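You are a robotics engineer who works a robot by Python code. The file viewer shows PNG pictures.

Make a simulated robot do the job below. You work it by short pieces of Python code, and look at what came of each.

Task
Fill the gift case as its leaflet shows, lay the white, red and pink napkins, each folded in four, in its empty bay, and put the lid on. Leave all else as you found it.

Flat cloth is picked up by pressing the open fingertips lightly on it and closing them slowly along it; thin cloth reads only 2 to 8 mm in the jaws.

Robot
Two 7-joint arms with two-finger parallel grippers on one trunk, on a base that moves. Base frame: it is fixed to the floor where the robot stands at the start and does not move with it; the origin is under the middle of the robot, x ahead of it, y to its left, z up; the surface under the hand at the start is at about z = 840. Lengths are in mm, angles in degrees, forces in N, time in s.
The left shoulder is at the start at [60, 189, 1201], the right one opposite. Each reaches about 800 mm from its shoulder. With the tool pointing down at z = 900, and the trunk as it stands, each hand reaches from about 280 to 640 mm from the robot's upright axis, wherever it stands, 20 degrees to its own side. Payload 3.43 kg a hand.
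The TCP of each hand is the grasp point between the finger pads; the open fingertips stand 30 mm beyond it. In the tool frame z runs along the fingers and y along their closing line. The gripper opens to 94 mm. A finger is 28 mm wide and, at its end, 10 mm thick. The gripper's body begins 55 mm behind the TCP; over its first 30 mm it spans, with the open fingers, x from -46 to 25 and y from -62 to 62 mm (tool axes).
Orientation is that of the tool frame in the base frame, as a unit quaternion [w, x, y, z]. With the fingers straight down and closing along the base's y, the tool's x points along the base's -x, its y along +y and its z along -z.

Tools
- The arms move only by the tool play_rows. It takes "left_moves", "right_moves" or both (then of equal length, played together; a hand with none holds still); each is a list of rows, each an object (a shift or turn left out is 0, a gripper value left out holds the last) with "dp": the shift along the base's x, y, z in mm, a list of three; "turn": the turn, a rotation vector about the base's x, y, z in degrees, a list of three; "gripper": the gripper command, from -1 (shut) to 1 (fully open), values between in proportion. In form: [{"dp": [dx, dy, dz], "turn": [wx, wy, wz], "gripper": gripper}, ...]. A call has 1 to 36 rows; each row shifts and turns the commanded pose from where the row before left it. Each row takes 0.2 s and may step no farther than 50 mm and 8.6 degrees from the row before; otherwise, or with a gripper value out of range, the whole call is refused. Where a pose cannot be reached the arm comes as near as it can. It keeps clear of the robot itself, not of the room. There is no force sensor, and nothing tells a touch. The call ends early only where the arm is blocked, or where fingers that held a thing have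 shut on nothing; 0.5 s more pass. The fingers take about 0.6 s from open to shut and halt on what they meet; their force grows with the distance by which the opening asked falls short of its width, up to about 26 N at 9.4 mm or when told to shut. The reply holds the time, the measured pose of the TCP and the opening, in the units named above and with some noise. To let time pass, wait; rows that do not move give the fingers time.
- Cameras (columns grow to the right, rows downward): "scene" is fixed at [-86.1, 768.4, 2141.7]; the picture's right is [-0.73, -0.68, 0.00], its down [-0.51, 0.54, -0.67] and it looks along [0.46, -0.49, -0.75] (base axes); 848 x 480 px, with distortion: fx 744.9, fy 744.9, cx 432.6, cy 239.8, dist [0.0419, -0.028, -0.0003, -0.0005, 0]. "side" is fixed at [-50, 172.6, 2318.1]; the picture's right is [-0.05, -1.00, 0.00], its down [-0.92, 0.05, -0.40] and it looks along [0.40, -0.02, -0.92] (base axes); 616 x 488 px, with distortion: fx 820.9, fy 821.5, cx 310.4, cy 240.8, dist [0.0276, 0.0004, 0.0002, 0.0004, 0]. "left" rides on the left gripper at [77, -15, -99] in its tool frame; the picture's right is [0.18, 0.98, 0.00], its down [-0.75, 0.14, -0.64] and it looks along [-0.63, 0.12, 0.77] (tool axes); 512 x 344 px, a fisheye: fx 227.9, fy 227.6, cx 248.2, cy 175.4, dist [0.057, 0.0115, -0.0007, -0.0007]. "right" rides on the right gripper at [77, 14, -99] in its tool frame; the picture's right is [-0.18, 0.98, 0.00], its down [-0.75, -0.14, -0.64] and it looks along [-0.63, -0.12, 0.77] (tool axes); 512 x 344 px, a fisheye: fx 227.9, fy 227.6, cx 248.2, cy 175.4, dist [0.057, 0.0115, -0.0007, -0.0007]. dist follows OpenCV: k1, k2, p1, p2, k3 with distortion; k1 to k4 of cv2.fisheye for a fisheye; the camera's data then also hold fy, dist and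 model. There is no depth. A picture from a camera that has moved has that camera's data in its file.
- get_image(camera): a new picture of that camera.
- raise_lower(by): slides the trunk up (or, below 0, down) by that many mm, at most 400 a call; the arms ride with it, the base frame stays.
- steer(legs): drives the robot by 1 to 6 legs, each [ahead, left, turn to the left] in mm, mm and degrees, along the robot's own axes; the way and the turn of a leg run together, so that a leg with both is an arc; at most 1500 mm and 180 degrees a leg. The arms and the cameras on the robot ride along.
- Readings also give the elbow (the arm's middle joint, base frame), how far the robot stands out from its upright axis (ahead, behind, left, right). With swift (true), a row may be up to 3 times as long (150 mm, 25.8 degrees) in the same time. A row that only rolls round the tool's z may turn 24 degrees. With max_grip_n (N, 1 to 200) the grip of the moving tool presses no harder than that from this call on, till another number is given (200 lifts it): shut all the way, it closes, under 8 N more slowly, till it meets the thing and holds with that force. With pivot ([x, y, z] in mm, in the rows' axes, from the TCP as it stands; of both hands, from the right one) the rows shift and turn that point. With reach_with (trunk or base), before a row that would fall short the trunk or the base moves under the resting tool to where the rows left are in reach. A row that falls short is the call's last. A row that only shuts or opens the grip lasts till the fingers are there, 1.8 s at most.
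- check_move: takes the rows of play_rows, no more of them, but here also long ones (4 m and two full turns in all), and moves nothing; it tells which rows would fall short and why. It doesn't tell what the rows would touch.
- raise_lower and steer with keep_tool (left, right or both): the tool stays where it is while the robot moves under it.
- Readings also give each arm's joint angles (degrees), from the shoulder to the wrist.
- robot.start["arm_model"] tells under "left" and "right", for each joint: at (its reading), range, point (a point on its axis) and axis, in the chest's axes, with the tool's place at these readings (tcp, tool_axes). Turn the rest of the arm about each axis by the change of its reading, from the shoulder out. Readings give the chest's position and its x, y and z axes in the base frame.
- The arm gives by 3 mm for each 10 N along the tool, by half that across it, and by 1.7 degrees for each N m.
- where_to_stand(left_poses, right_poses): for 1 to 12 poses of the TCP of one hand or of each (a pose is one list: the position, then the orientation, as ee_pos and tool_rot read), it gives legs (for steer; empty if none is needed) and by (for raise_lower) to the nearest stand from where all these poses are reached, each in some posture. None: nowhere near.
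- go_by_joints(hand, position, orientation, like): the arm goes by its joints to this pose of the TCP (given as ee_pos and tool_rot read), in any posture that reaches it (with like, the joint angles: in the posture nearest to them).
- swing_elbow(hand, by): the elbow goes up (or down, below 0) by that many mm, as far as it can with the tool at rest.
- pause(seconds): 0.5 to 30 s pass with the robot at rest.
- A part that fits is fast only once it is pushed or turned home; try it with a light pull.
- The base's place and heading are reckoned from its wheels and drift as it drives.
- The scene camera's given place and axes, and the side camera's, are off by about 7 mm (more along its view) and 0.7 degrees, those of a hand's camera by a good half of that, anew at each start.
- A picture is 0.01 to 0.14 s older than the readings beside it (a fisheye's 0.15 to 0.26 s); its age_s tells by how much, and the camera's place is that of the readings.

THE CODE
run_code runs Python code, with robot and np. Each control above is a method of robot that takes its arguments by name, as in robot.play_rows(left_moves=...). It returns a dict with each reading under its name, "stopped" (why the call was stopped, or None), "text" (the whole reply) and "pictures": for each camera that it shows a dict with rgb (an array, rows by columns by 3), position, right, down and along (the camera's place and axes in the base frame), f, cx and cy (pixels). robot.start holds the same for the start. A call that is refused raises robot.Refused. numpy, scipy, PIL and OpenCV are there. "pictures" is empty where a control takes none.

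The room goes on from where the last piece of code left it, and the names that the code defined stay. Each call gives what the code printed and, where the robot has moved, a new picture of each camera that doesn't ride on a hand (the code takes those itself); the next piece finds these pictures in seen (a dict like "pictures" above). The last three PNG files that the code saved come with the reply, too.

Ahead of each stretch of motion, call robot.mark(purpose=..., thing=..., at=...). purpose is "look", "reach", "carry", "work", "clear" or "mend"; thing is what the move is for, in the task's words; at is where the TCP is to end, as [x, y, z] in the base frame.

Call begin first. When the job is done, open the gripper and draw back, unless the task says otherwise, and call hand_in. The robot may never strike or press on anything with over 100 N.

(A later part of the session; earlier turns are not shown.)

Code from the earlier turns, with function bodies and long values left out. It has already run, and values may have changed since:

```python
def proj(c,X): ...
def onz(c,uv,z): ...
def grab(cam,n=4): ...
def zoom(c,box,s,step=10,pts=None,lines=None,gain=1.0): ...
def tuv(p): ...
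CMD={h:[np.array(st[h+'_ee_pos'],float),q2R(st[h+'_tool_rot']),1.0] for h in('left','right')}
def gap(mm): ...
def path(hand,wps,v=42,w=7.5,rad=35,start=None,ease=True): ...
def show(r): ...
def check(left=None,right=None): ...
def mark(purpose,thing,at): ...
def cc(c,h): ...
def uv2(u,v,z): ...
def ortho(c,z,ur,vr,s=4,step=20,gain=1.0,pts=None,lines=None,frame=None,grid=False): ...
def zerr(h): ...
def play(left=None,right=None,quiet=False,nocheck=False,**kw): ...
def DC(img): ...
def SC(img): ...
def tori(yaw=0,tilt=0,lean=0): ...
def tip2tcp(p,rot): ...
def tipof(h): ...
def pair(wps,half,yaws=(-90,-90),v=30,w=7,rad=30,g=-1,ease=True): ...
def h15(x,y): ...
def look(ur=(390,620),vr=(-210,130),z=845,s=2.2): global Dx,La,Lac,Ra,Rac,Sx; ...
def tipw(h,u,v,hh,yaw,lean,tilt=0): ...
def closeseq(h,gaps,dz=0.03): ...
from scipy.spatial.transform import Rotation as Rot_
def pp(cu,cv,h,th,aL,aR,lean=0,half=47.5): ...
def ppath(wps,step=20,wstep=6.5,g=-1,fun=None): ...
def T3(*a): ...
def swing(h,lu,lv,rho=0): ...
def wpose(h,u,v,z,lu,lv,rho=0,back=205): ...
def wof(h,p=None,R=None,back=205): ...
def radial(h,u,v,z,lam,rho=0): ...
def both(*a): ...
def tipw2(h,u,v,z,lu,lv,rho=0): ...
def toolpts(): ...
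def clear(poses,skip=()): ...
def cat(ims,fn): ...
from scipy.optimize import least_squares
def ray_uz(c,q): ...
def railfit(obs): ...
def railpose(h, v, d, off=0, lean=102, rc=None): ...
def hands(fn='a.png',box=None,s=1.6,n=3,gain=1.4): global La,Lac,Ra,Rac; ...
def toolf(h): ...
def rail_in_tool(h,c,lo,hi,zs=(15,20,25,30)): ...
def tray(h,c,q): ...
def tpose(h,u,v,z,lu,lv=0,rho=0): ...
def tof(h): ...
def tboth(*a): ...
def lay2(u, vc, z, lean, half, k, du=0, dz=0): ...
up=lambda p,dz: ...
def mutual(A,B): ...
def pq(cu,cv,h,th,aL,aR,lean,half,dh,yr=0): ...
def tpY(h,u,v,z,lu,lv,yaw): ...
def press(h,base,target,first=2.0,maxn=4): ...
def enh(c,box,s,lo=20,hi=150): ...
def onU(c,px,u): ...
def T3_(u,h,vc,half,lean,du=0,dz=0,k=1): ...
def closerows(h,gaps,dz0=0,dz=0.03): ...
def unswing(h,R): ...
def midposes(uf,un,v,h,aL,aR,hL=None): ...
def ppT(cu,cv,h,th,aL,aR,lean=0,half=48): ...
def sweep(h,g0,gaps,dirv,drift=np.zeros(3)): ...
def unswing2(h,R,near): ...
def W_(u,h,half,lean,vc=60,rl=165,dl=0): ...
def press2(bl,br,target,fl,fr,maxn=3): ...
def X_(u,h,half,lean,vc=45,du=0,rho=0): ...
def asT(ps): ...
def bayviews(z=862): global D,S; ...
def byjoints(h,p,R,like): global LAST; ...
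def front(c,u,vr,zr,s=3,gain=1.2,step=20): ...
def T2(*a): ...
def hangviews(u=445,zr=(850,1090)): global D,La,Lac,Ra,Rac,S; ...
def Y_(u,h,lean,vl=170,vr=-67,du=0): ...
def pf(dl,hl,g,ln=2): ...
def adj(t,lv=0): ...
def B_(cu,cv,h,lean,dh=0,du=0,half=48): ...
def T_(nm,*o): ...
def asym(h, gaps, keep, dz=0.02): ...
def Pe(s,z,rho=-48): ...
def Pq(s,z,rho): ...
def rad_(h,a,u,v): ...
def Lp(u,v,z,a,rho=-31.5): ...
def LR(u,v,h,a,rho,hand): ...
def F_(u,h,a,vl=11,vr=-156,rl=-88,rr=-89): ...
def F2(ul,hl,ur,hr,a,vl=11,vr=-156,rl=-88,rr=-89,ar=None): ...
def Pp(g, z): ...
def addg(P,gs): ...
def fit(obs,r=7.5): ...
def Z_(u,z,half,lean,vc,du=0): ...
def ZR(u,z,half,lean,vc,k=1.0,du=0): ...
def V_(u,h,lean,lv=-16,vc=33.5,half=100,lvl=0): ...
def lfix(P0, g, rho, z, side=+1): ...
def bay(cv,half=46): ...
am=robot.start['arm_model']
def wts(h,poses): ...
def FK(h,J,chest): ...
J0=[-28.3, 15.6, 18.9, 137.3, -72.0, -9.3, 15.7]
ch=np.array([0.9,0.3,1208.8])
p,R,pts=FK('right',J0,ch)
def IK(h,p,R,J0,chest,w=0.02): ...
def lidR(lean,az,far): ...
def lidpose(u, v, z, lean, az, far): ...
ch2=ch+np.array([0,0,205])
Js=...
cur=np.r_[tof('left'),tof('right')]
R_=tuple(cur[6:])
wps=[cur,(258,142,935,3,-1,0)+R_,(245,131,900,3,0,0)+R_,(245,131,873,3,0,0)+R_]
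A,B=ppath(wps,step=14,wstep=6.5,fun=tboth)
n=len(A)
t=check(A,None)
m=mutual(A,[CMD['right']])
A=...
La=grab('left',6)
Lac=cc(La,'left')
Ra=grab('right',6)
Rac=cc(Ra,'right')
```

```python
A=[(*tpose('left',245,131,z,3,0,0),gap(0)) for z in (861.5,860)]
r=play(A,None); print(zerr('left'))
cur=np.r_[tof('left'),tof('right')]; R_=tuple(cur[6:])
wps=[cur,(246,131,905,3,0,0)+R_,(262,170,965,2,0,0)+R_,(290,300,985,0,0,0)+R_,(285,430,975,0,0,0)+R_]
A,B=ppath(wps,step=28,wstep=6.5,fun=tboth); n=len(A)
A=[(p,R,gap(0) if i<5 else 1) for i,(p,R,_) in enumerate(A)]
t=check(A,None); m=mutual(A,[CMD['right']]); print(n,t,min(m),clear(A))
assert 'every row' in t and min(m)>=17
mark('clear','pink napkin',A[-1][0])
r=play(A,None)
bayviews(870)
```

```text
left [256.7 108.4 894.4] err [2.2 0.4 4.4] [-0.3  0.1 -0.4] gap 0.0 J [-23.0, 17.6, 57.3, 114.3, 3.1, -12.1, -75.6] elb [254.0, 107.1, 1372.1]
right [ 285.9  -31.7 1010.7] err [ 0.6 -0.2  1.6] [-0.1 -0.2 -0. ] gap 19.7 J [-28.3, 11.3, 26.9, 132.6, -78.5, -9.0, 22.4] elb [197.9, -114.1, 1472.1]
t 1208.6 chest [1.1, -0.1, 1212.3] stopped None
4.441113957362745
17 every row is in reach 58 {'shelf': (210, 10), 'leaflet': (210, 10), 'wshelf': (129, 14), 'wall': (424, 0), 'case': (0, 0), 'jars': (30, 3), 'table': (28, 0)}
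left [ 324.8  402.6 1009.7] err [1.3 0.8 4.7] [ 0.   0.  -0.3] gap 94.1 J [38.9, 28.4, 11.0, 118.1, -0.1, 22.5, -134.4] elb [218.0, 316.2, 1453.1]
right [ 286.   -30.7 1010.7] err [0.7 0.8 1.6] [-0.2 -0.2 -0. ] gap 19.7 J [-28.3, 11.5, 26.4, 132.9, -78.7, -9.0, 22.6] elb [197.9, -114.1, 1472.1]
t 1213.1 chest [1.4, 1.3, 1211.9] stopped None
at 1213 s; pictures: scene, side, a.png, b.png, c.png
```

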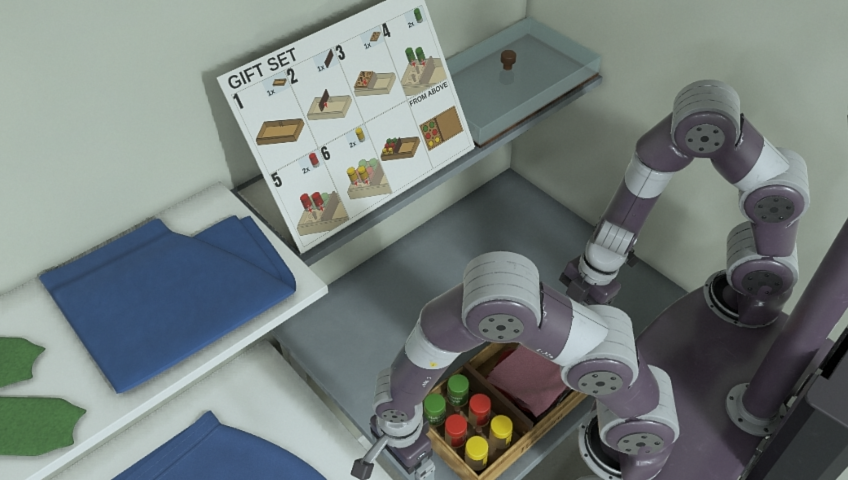

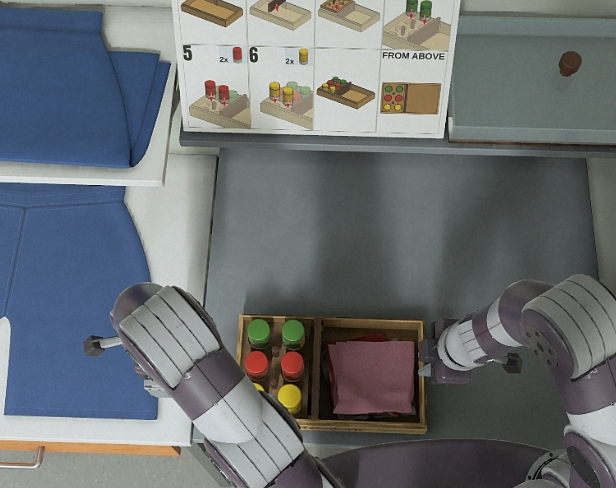

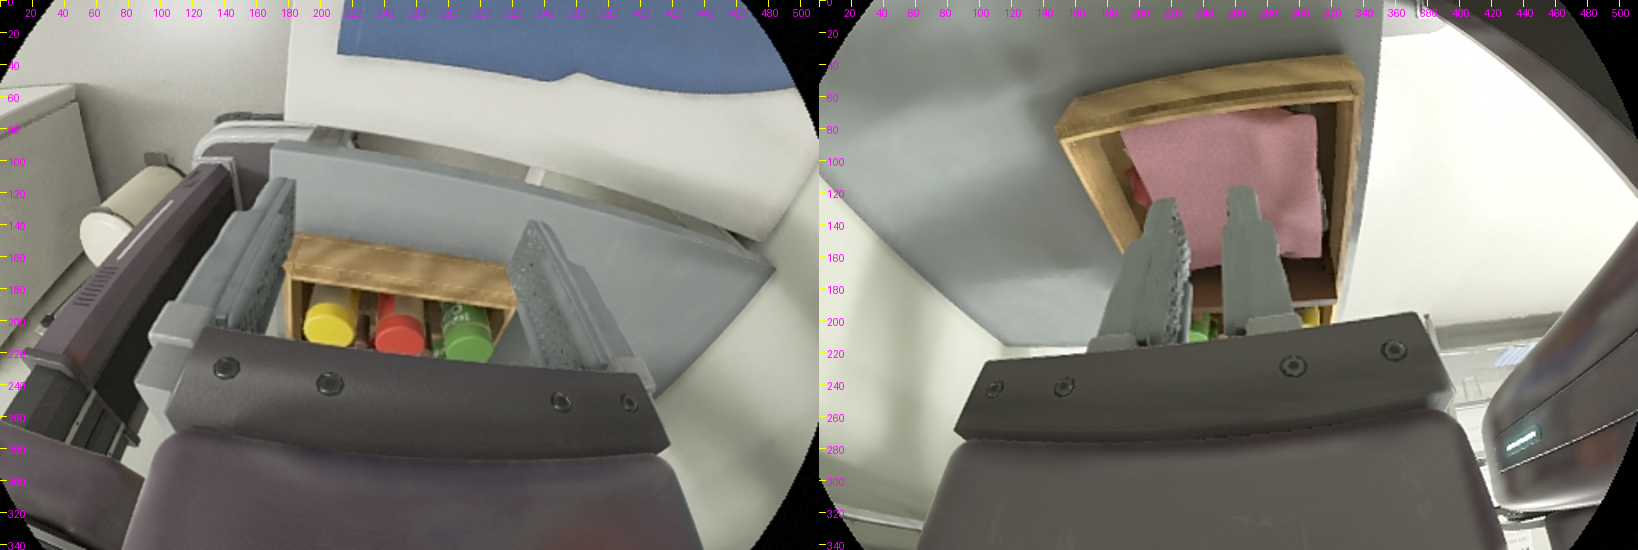

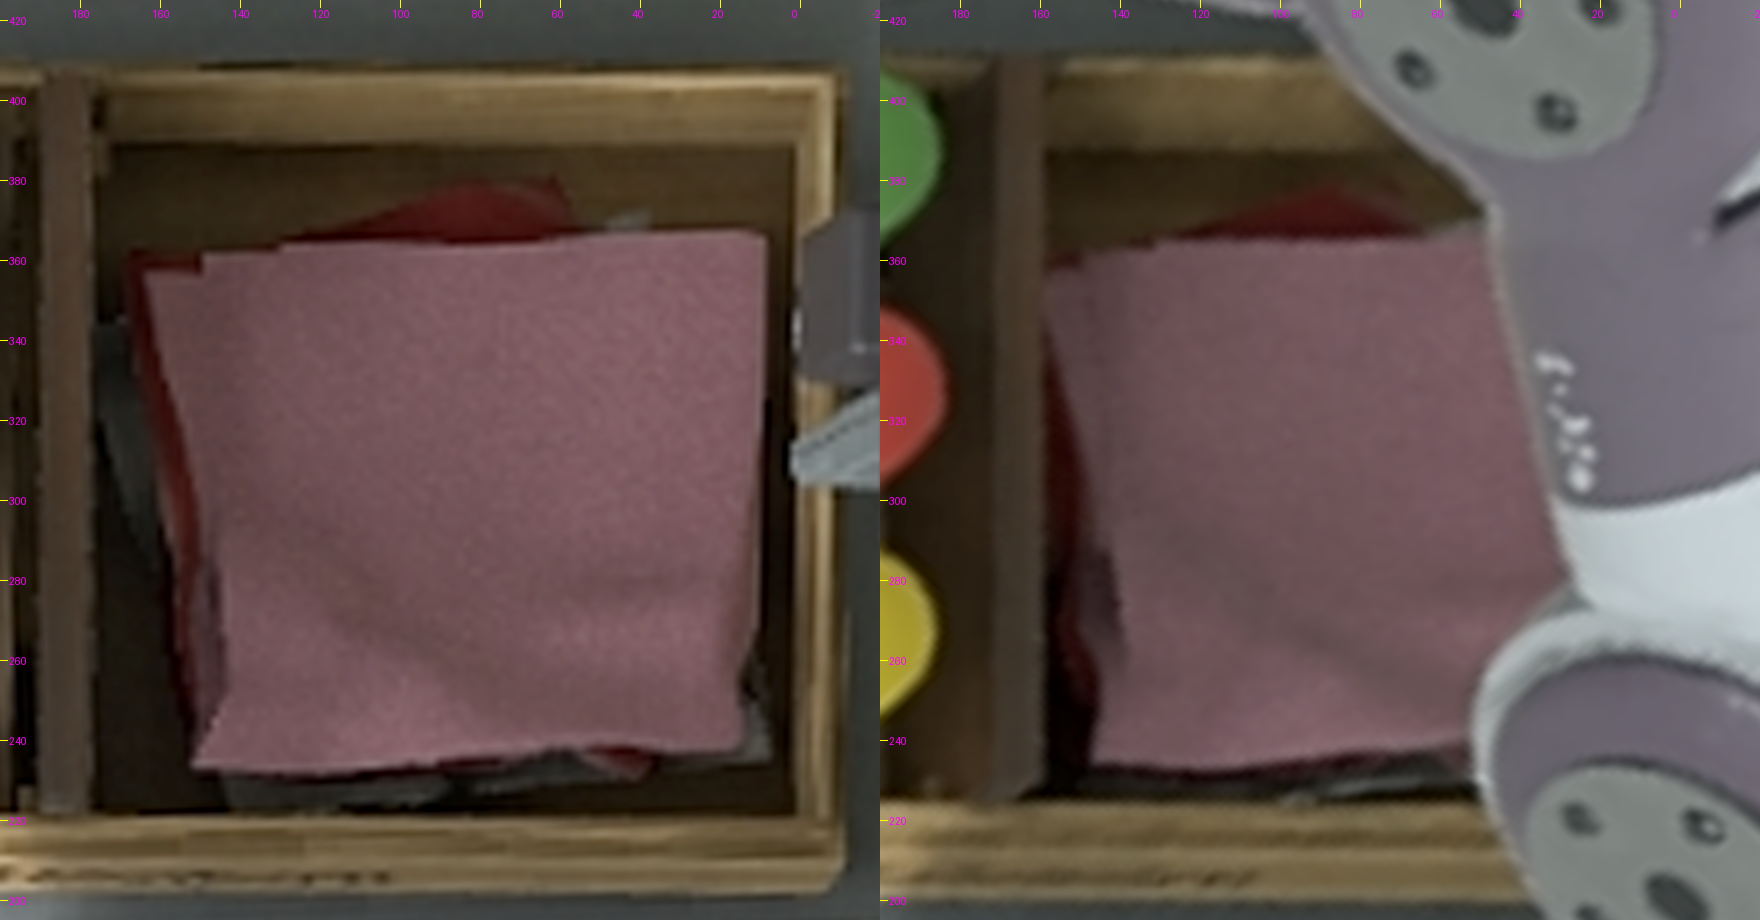

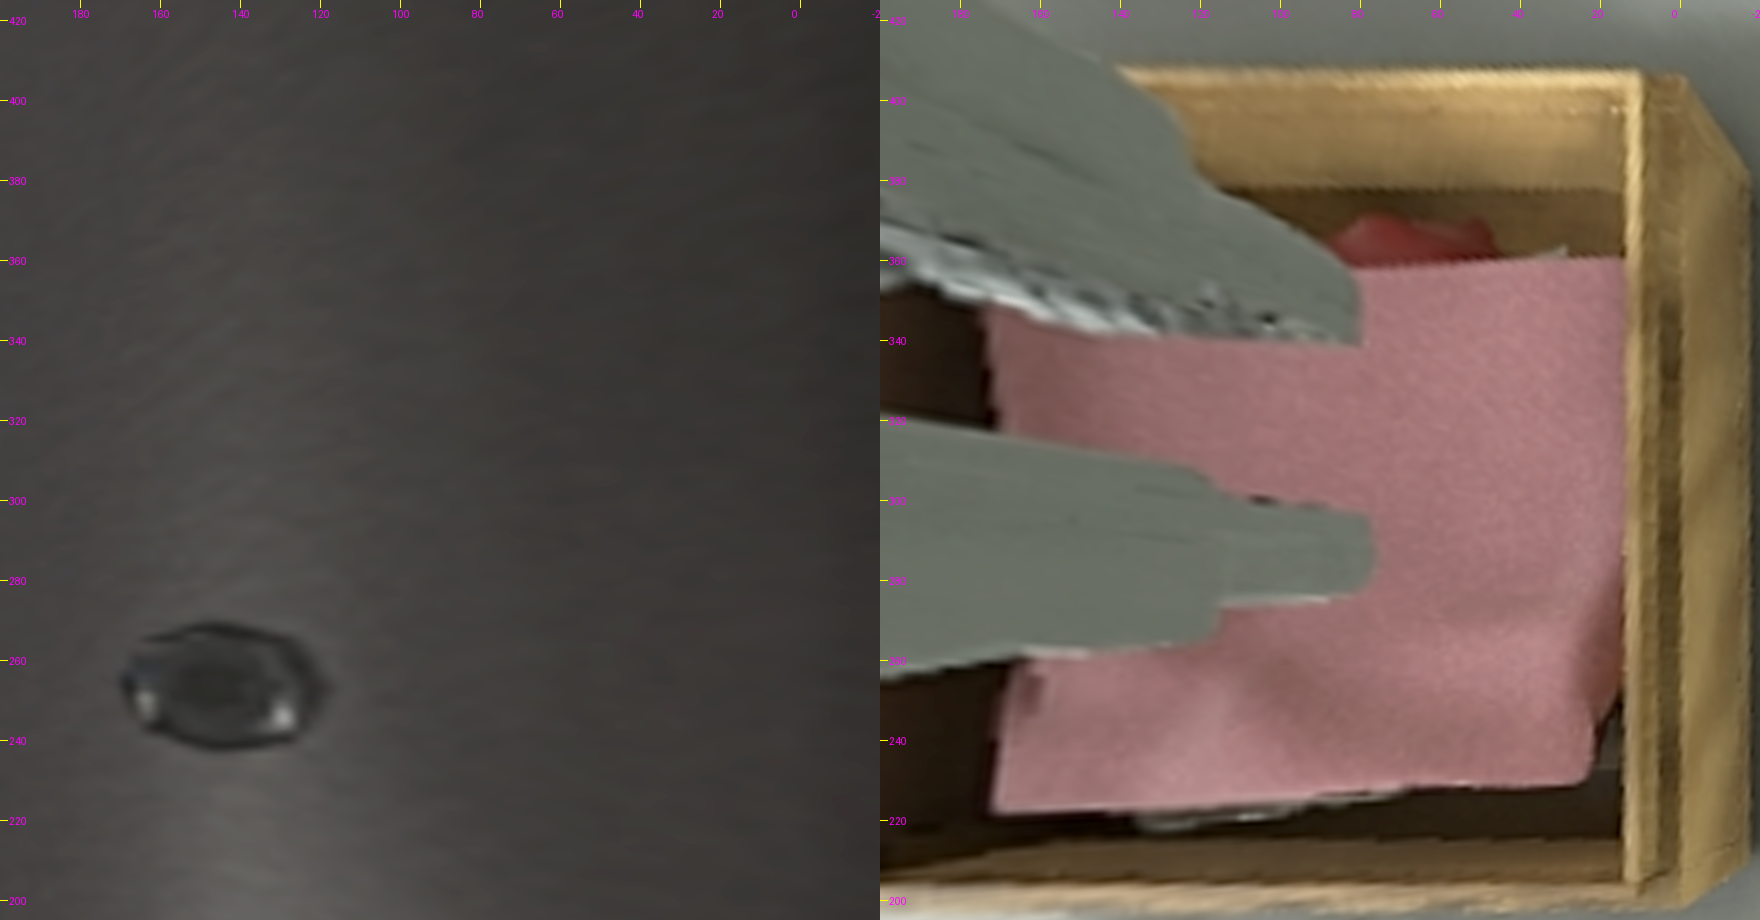

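```python
LEAN,AZ=25,-15
def lp(u,v,z,dyaw=0):
    R=Rot_.from_rotvec([0,0,np.radians(dyaw)])*lidR(LEAN,AZ,1); return uv2(u,v,z)-16*R.apply([0,0,1]),R
mark('reach','lid',lp(663,-176.5,1307)[0])
r=robot.raise_lower(by=200); LAST=r
dz=r['chest position'][2]-1211.9; print(dz,r['stopped'])
for h in ('left','right'): CMD[h][0]=CMD[h][0]+np.array([0,0,200.0])
show(r)
ch2=np.array(r['chest position']); J0=np.array(r['right_joint angles'])
p,R=lp(500,-150,1365)
J1,e,mg=IK('right',p,R,np.array([-2,25,10,110,-20,25,-148.]),ch2); print(J1.round(),e,mg)
P=[FK('right',J0+(J1-J0)*f,ch2) for f in np.linspace(0,1,21)]
print(clear([(q[0],q[1]) for q in P])); print([tuv(q[0]).round() for q in P[::4]]); print([tuv(q[2][3]).round() for q in P[::4]])
```

```text
199.89999999999986 None
left [ 325.1  402.6 1208.9] err [1.6 0.8 3.9] [-0.1  0.1 -0.3] gap 94.1 J [38.8, 29.2, 9.8, 118.8, 0.0, 22.2, -134.4] elb [219.0, 317.0, 1652.0]
right [ 286.5  -30.3 1210. ] err [1.2 1.2 0.9] [-0.2 -0.2 -0. ] gap 19.7 J [-28.3, 13.2, 24.1, 134.3, -73.9, -9.2, 17.6] elb [200.8, -113.0, 1672.0]
t 1216.0 chest [1.7, 1.6, 1411.8] stopped None
[  -4.   13.    2.  115.  -22.   29. -138.] 0.00332901291468943 26.125274787638
{'shelf': (74, 12), 'leaflet': (78, 14), 'wshelf': (381, 4), 'wall': (133, 20), 'case': (284, 0), 'jars': (313, 0), 'table': (337, 0)}
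[array([ 287.,   -5., 1211.]), array([ 358.,  -22., 1238.]), array([ 415.,  -51., 1270.]), array([ 455.,  -85., 1306.]), array([ 480., -119., 1343.]), array([ 493., -148., 1379.])]
[array([ 210.,  -94., 1672.]), array([ 209., -110., 1682.]), array([ 206., -125., 1691.]), array([ 200., -140., 1699.]), array([ 193., -153., 1706.]), array([ 183., -165., 1712.])]
at 1216 s; pictures: scene, side
```

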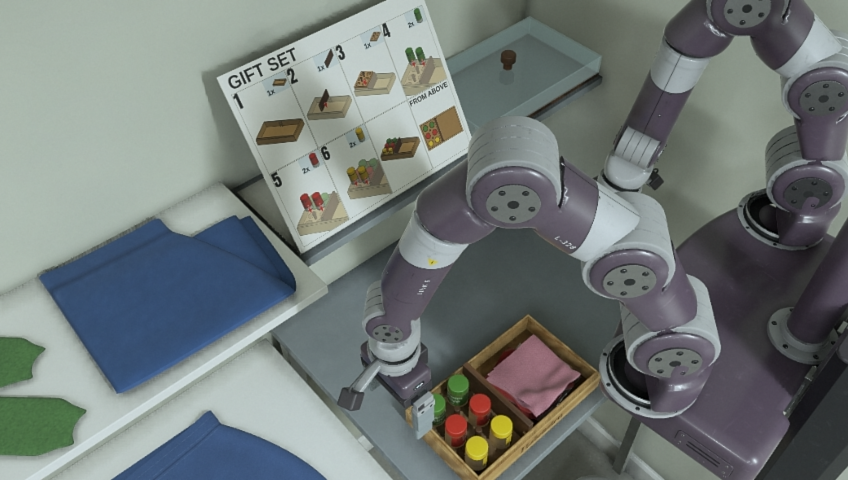

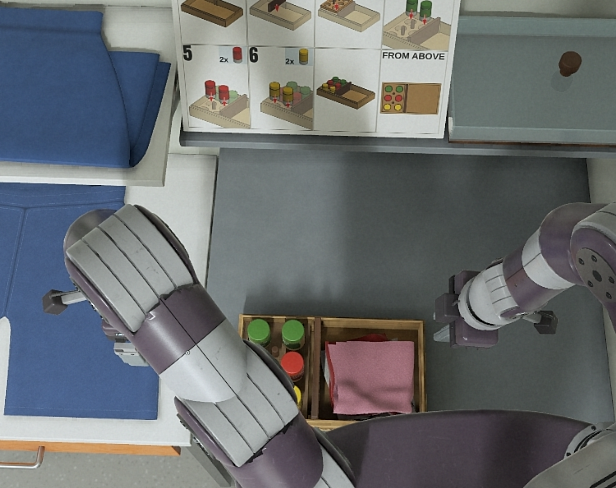

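```python
S=grab('scene',4); D=grab('side',4)
cat([zoom(S,(0,0,848,480),1.6,step=40)],'a.png'); cat([zoom(D,(0,0,616,488),1.8,step=40)],'b.png')
print(LEAN,AZ, lp(500,-150,1365)[0], lp(500,-150,1365)[1].as_matrix())
```

```text
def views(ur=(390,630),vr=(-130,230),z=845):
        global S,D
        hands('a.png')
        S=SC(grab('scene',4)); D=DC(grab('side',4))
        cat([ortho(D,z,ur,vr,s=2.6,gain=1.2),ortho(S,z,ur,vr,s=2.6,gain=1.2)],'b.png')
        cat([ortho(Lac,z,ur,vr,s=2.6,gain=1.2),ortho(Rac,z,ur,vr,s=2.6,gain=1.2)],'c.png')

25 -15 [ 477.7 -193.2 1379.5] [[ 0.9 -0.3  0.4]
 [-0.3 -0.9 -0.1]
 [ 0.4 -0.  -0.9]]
at 1216 s; pictures: a.png, b.png
```

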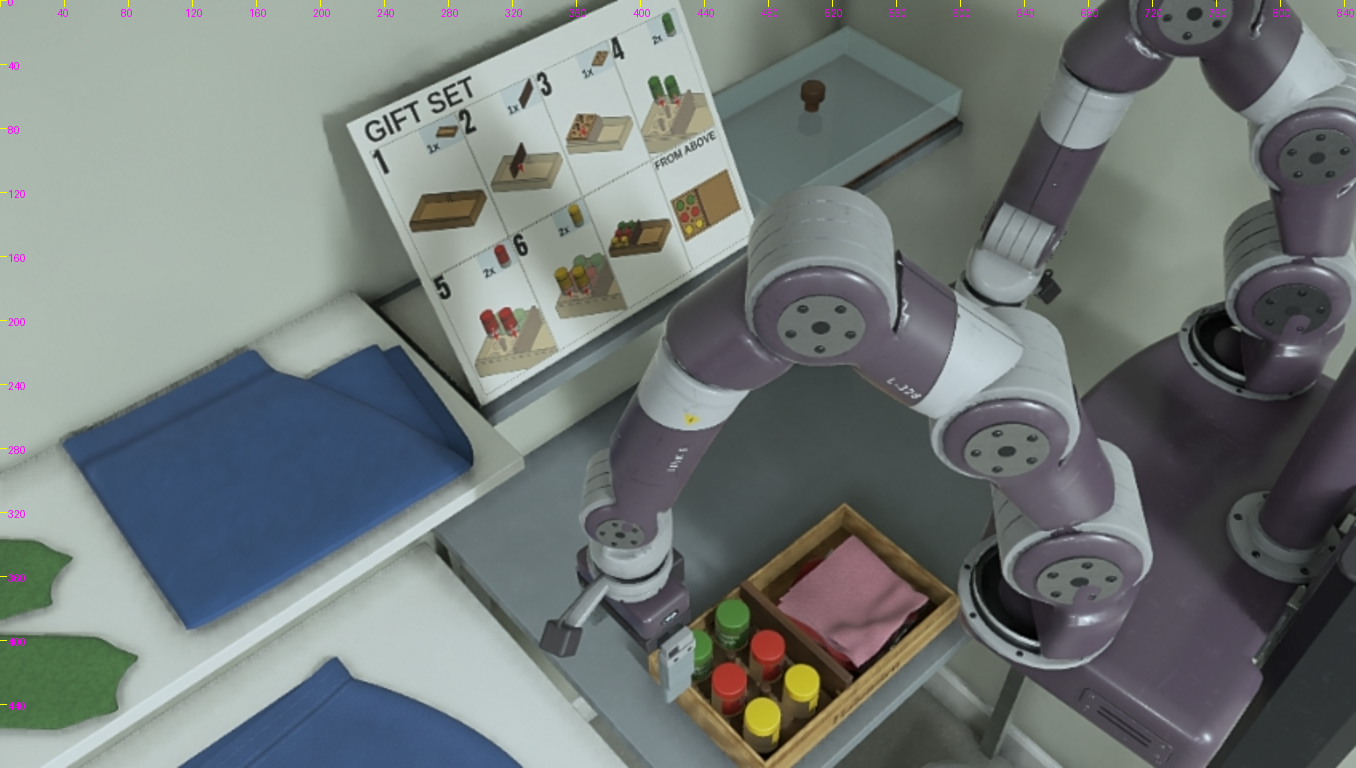

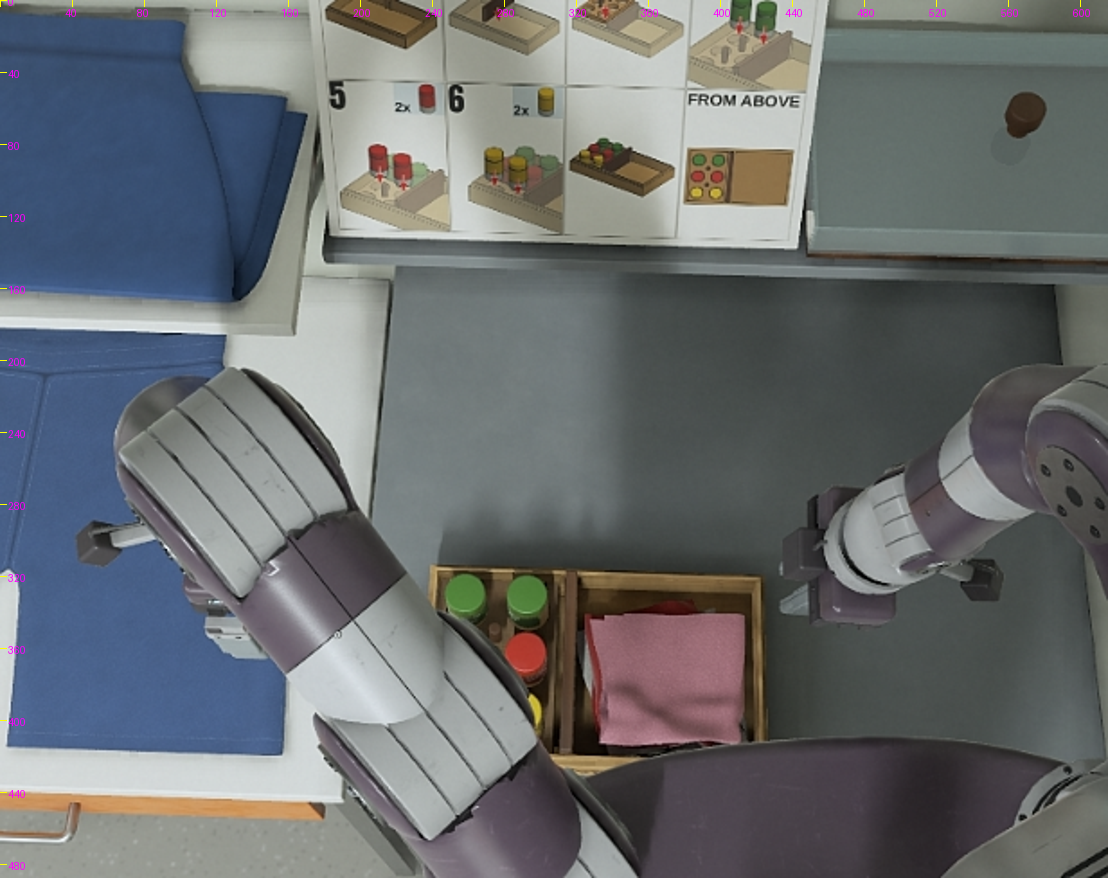

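```python
mark('reach','lid',lp(663,-176.5,1307)[0])
byjoints('right',*lp(500,-150,1365),[-4,13,2,115,-22,29,-138])
hands('a.png')
```

```text
left [ 324.8  402.2 1209.8] err [1.3 0.4 4.8] [ 0.1  0.1 -0.3] gap 94.1 J [38.9, 29.0, 9.8, 118.9, 0.0, 22.3, -134.5] elb [219.1, 316.9, 1653.0]
right [ 477.5 -193.5 1379. ] err [-0.2 -0.3 -0.5] [ 0.4 -0.1 -0. ] gap 19.7 J [-4.0, 13.6, -0.9, 117.5, -20.8, 28.2, -139.1] elb [166.1, -182.1, 1714.1]
t 1219.6 chest [1.8, 1.2, 1412.0] stopped None
at 1220 s; pictures: scene, side, a.png
```

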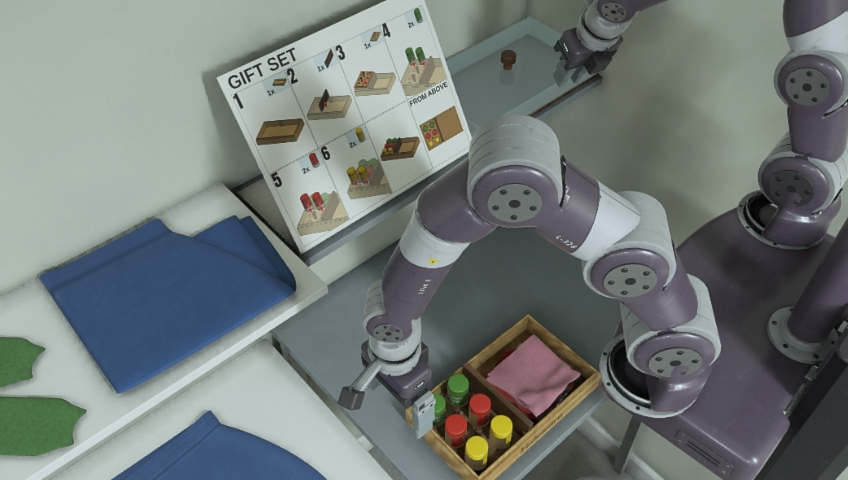

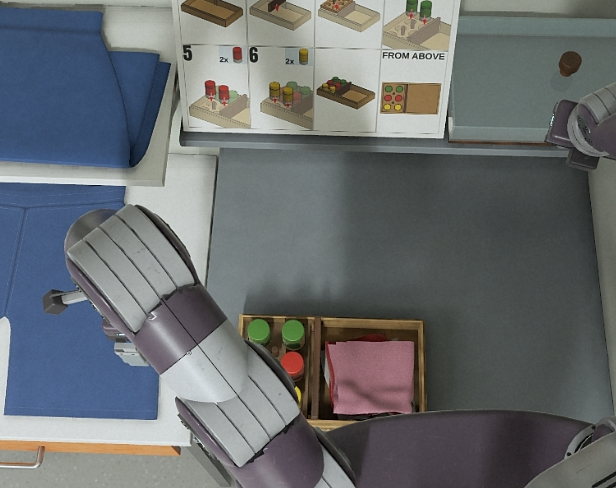

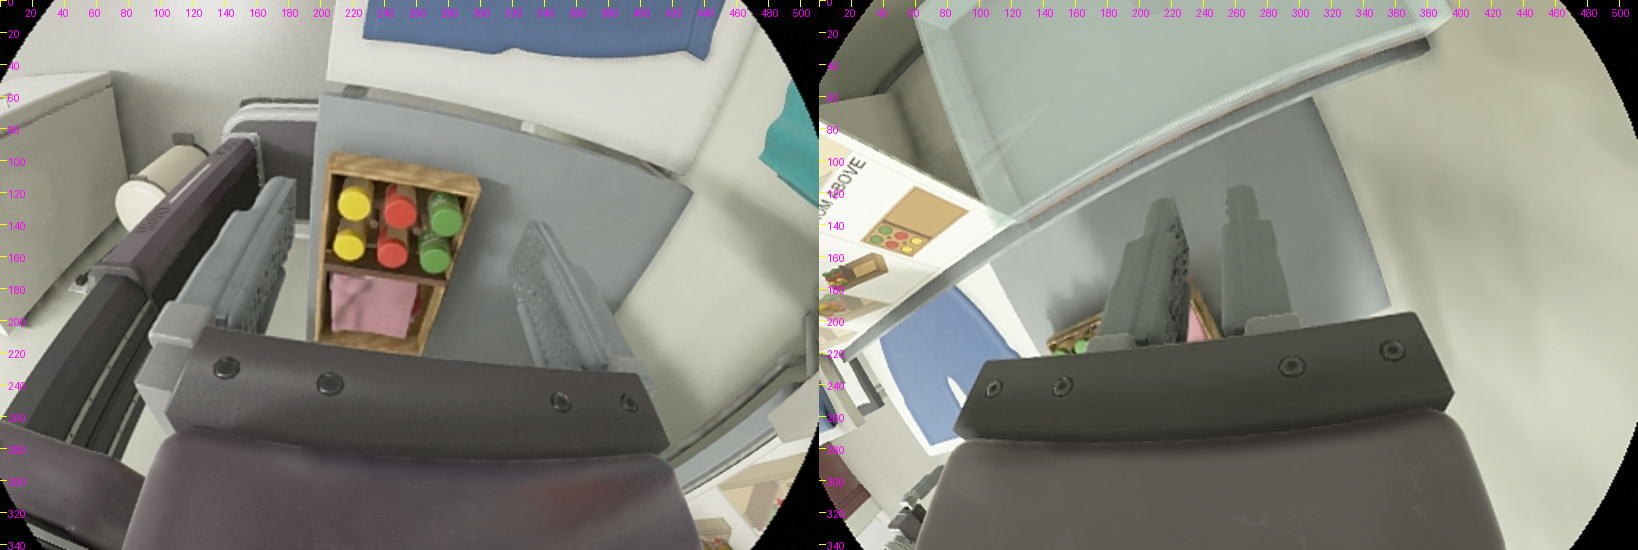

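```python
R1=Rac
p,R=lp(663,-176.5,1307); zt=R.apply([0,0,1])
rows=path('right',[(p-55*zt,R,gap(60))],v=36)
print(check(None,rows))
play(None,rows)
hands('a.png'); R2=Rac
cat([zoom(R2,(120,0,400,220),4,step=10,gain=1.3,pts=[proj(R2,uv2(663,-176.4,1315)),proj(R2,uv2(663,-176.4,1300)),proj(R2,uv2(663,-176.4,1285))])],'b.png')
```

```text
every row is in reach
left [ 324.7  402.1 1209.9] err [1.2 0.3 4.9] [ 0.   0.  -0.3] gap 94.1 J [39.0, 28.9, 9.9, 119.1, 0.1, 22.1, -134.7] elb [218.0, 316.9, 1652.9]
right [ 615.  -226.7 1371. ] err [-0.7 -0.1 -0.3] [ 0.2  0.1 -0.1] gap 59.5 J [1.1, 38.7, -5.9, 84.2, -12.3, 39.8, -152.8] elb [275.1, -192.8, 1650.9]
t 1221.1 chest [2.8, 0.8, 1412.0] stopped None
at 1221 s; pictures: scene, side, a.png, b.png
```

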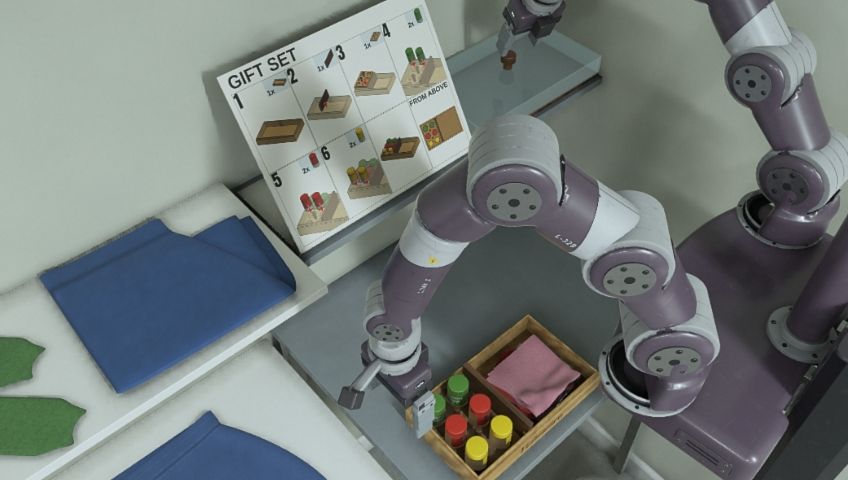

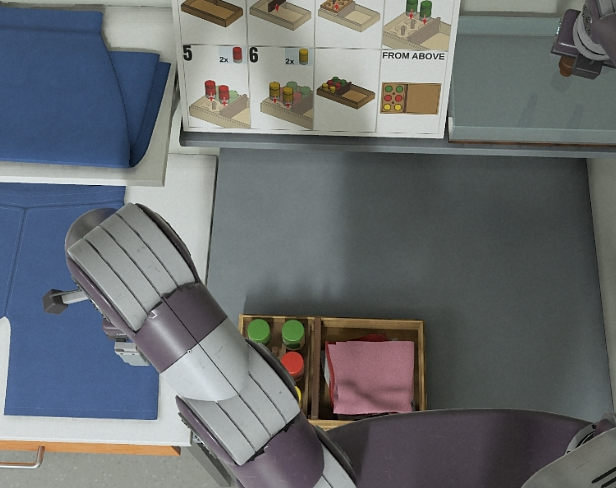

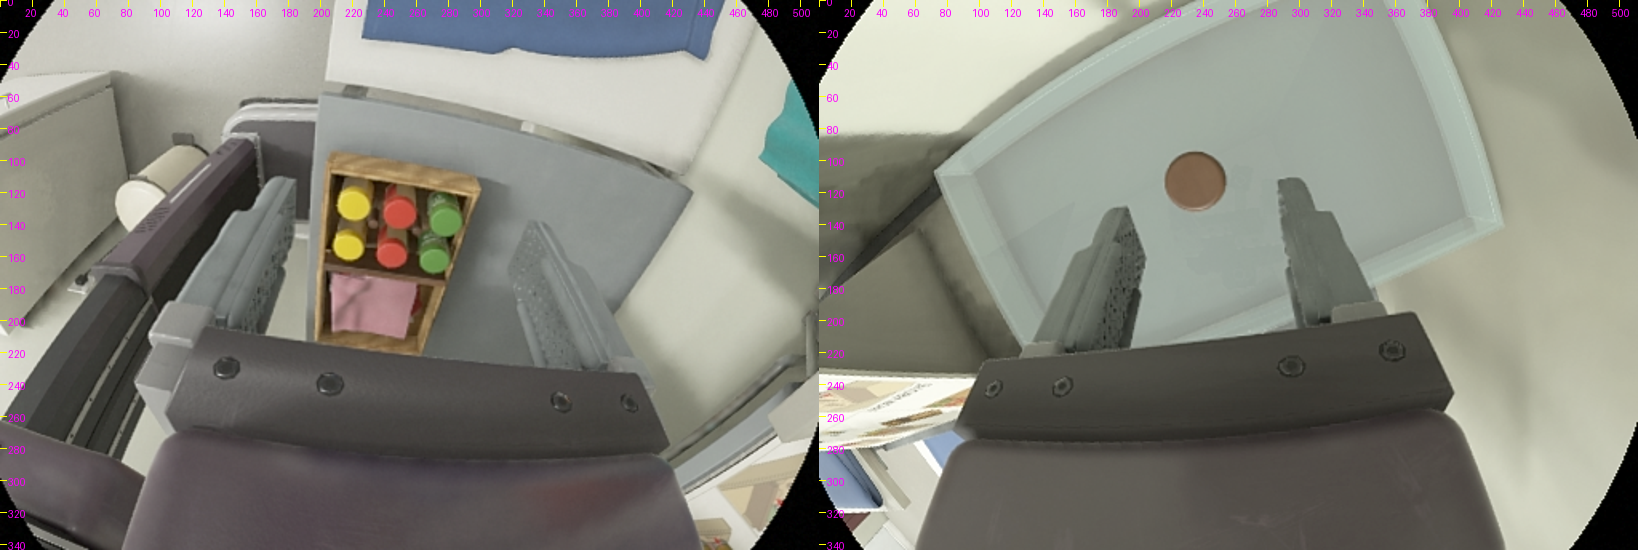

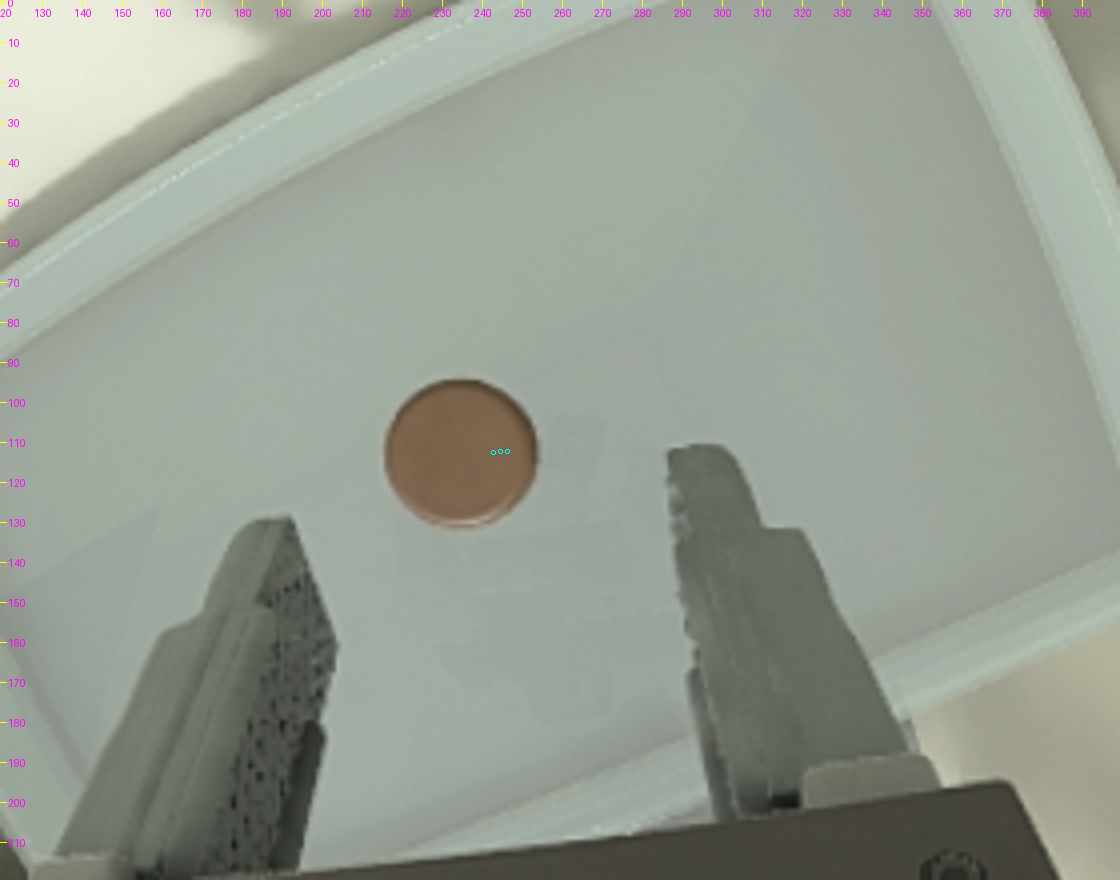

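```python
for z in (1315,1312,1308): print(z,tuv(onz(R2,(234.7,112.8),z)), np.linalg.norm(onz(R2,(215.6,112.8),z)-onz(R2,(254.0,112.8),z)))
print(tuv(R2['position']),tuv(R1['position']))
cat([ortho(R2,1284,(540,790),(-360,20),s=3,gain=1.1),],'a.png')
cat([ortho(R1,1284,(520,790),(-360,20),s=3,gain=1.1),],'b.png')
cat([zoom(R1,(40,0,240,160),4,gain=1.0),zoom(R1,(280,0,420,160),4,gain=1.0)],'c.png')
```

```text
1315 [ 665.5 -170.6 1315. ] 29.876301917744502
1312 [ 665.7 -170.3 1312. ] 30.383526508877715
1308 [ 665.9 -169.7 1308. ] 31.059825963721927
[ 655.8 -193.2 1491.7] [ 515.4 -173.3 1499.6]
at 1221 s; pictures: a.png, b.png, c.png
```

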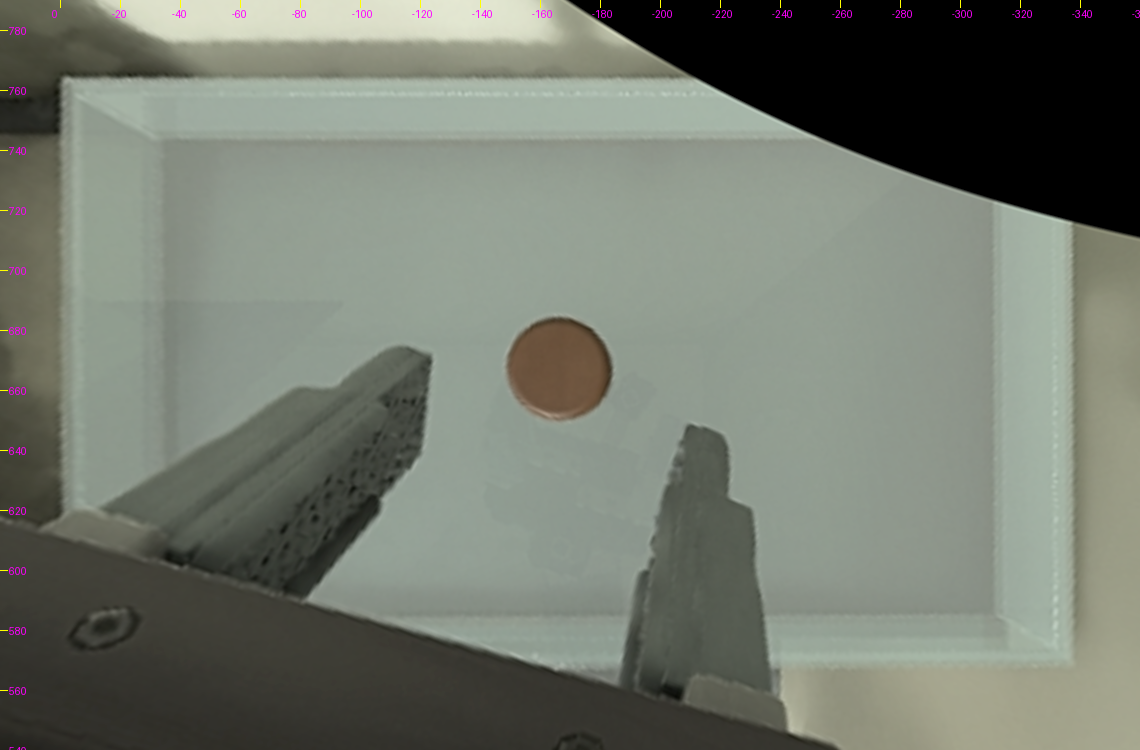

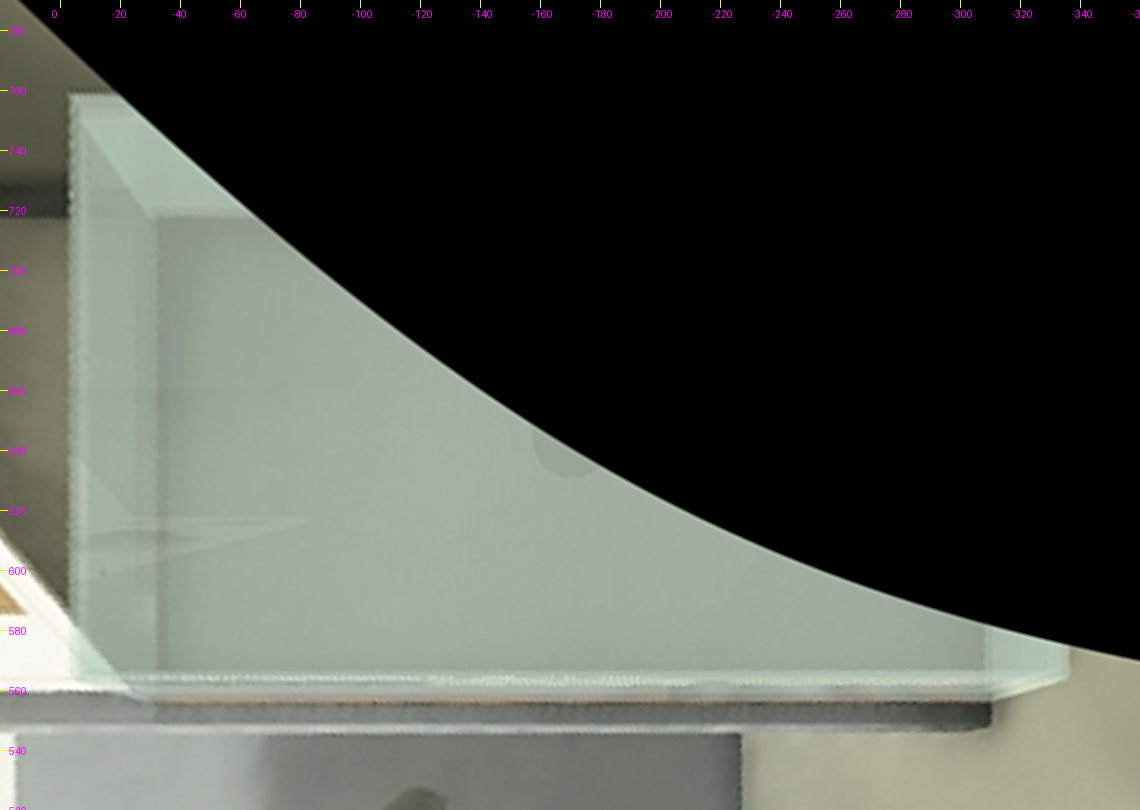

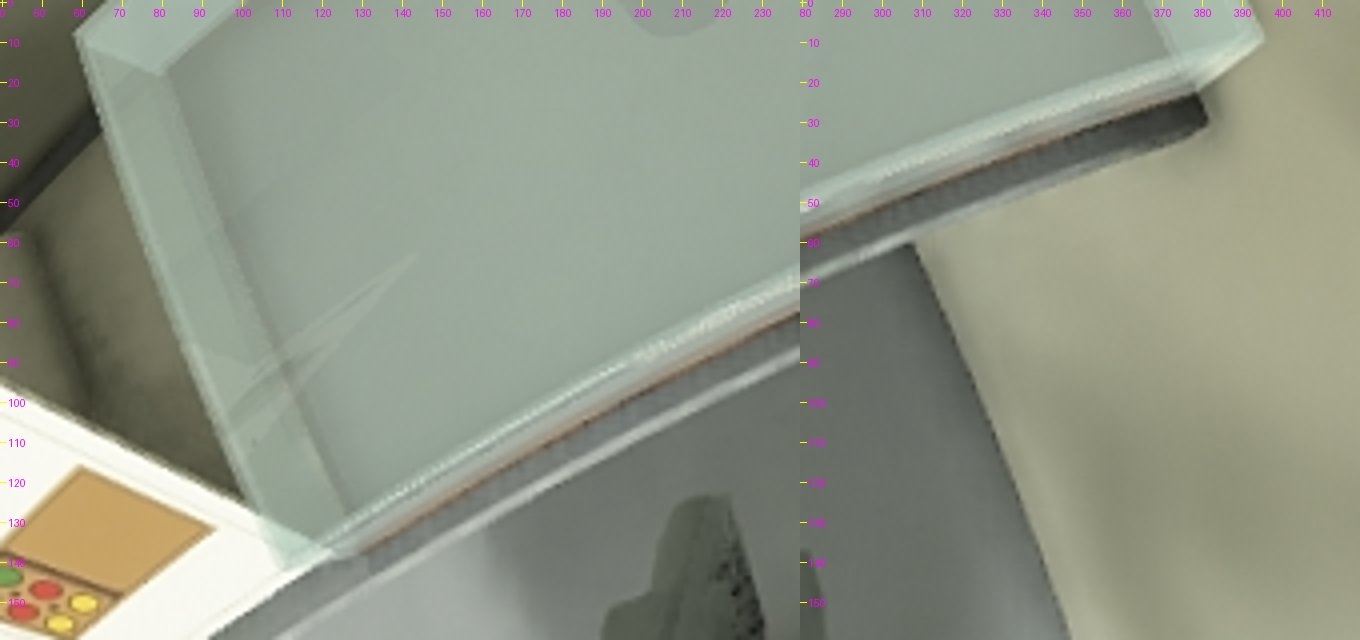

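```python
p,R=lp(666,-170.4,1310)
mark('reach','lid',p)
rows=path('right',[(p,R,gap(48))],v=18)
play(None,rows)
R3=cc(grab('right',4),'right')
cat([zoom(R3,(0,0,512,344),2.6,step=20,gain=1.1)],'a.png')
cat([zoom(R3,(160,100,340,230),6,step=10,gain=1.3,pts=[proj(R3,uv2(665.5,-170.6,1315)),proj(R3,LAST['right_ee_pos'])])],'b.png')
```

```text
left [ 324.9  402.1 1209.9] err [1.4 0.3 4.9] [ 0.1  0.1 -0.3] gap 94.1 J [39.0, 28.9, 9.9, 119.0, 0.0, 22.1, -134.7] elb [218.0, 316.9, 1652.9]
right [ 640.8 -228.5 1324.3] err [-0.3  0.3 -0.2] [ 0.1  0.2 -0.1] gap 49.4 J [1.2, 46.2, -4.6, 78.6, -13.2, 36.8, -151.8] elb [305.9, -193.8, 1618.3]
t 1222.3 chest [2.9, 0.8, 1412.0] stopped None
at 1222 s; pictures: scene, side, a.png, b.png
```

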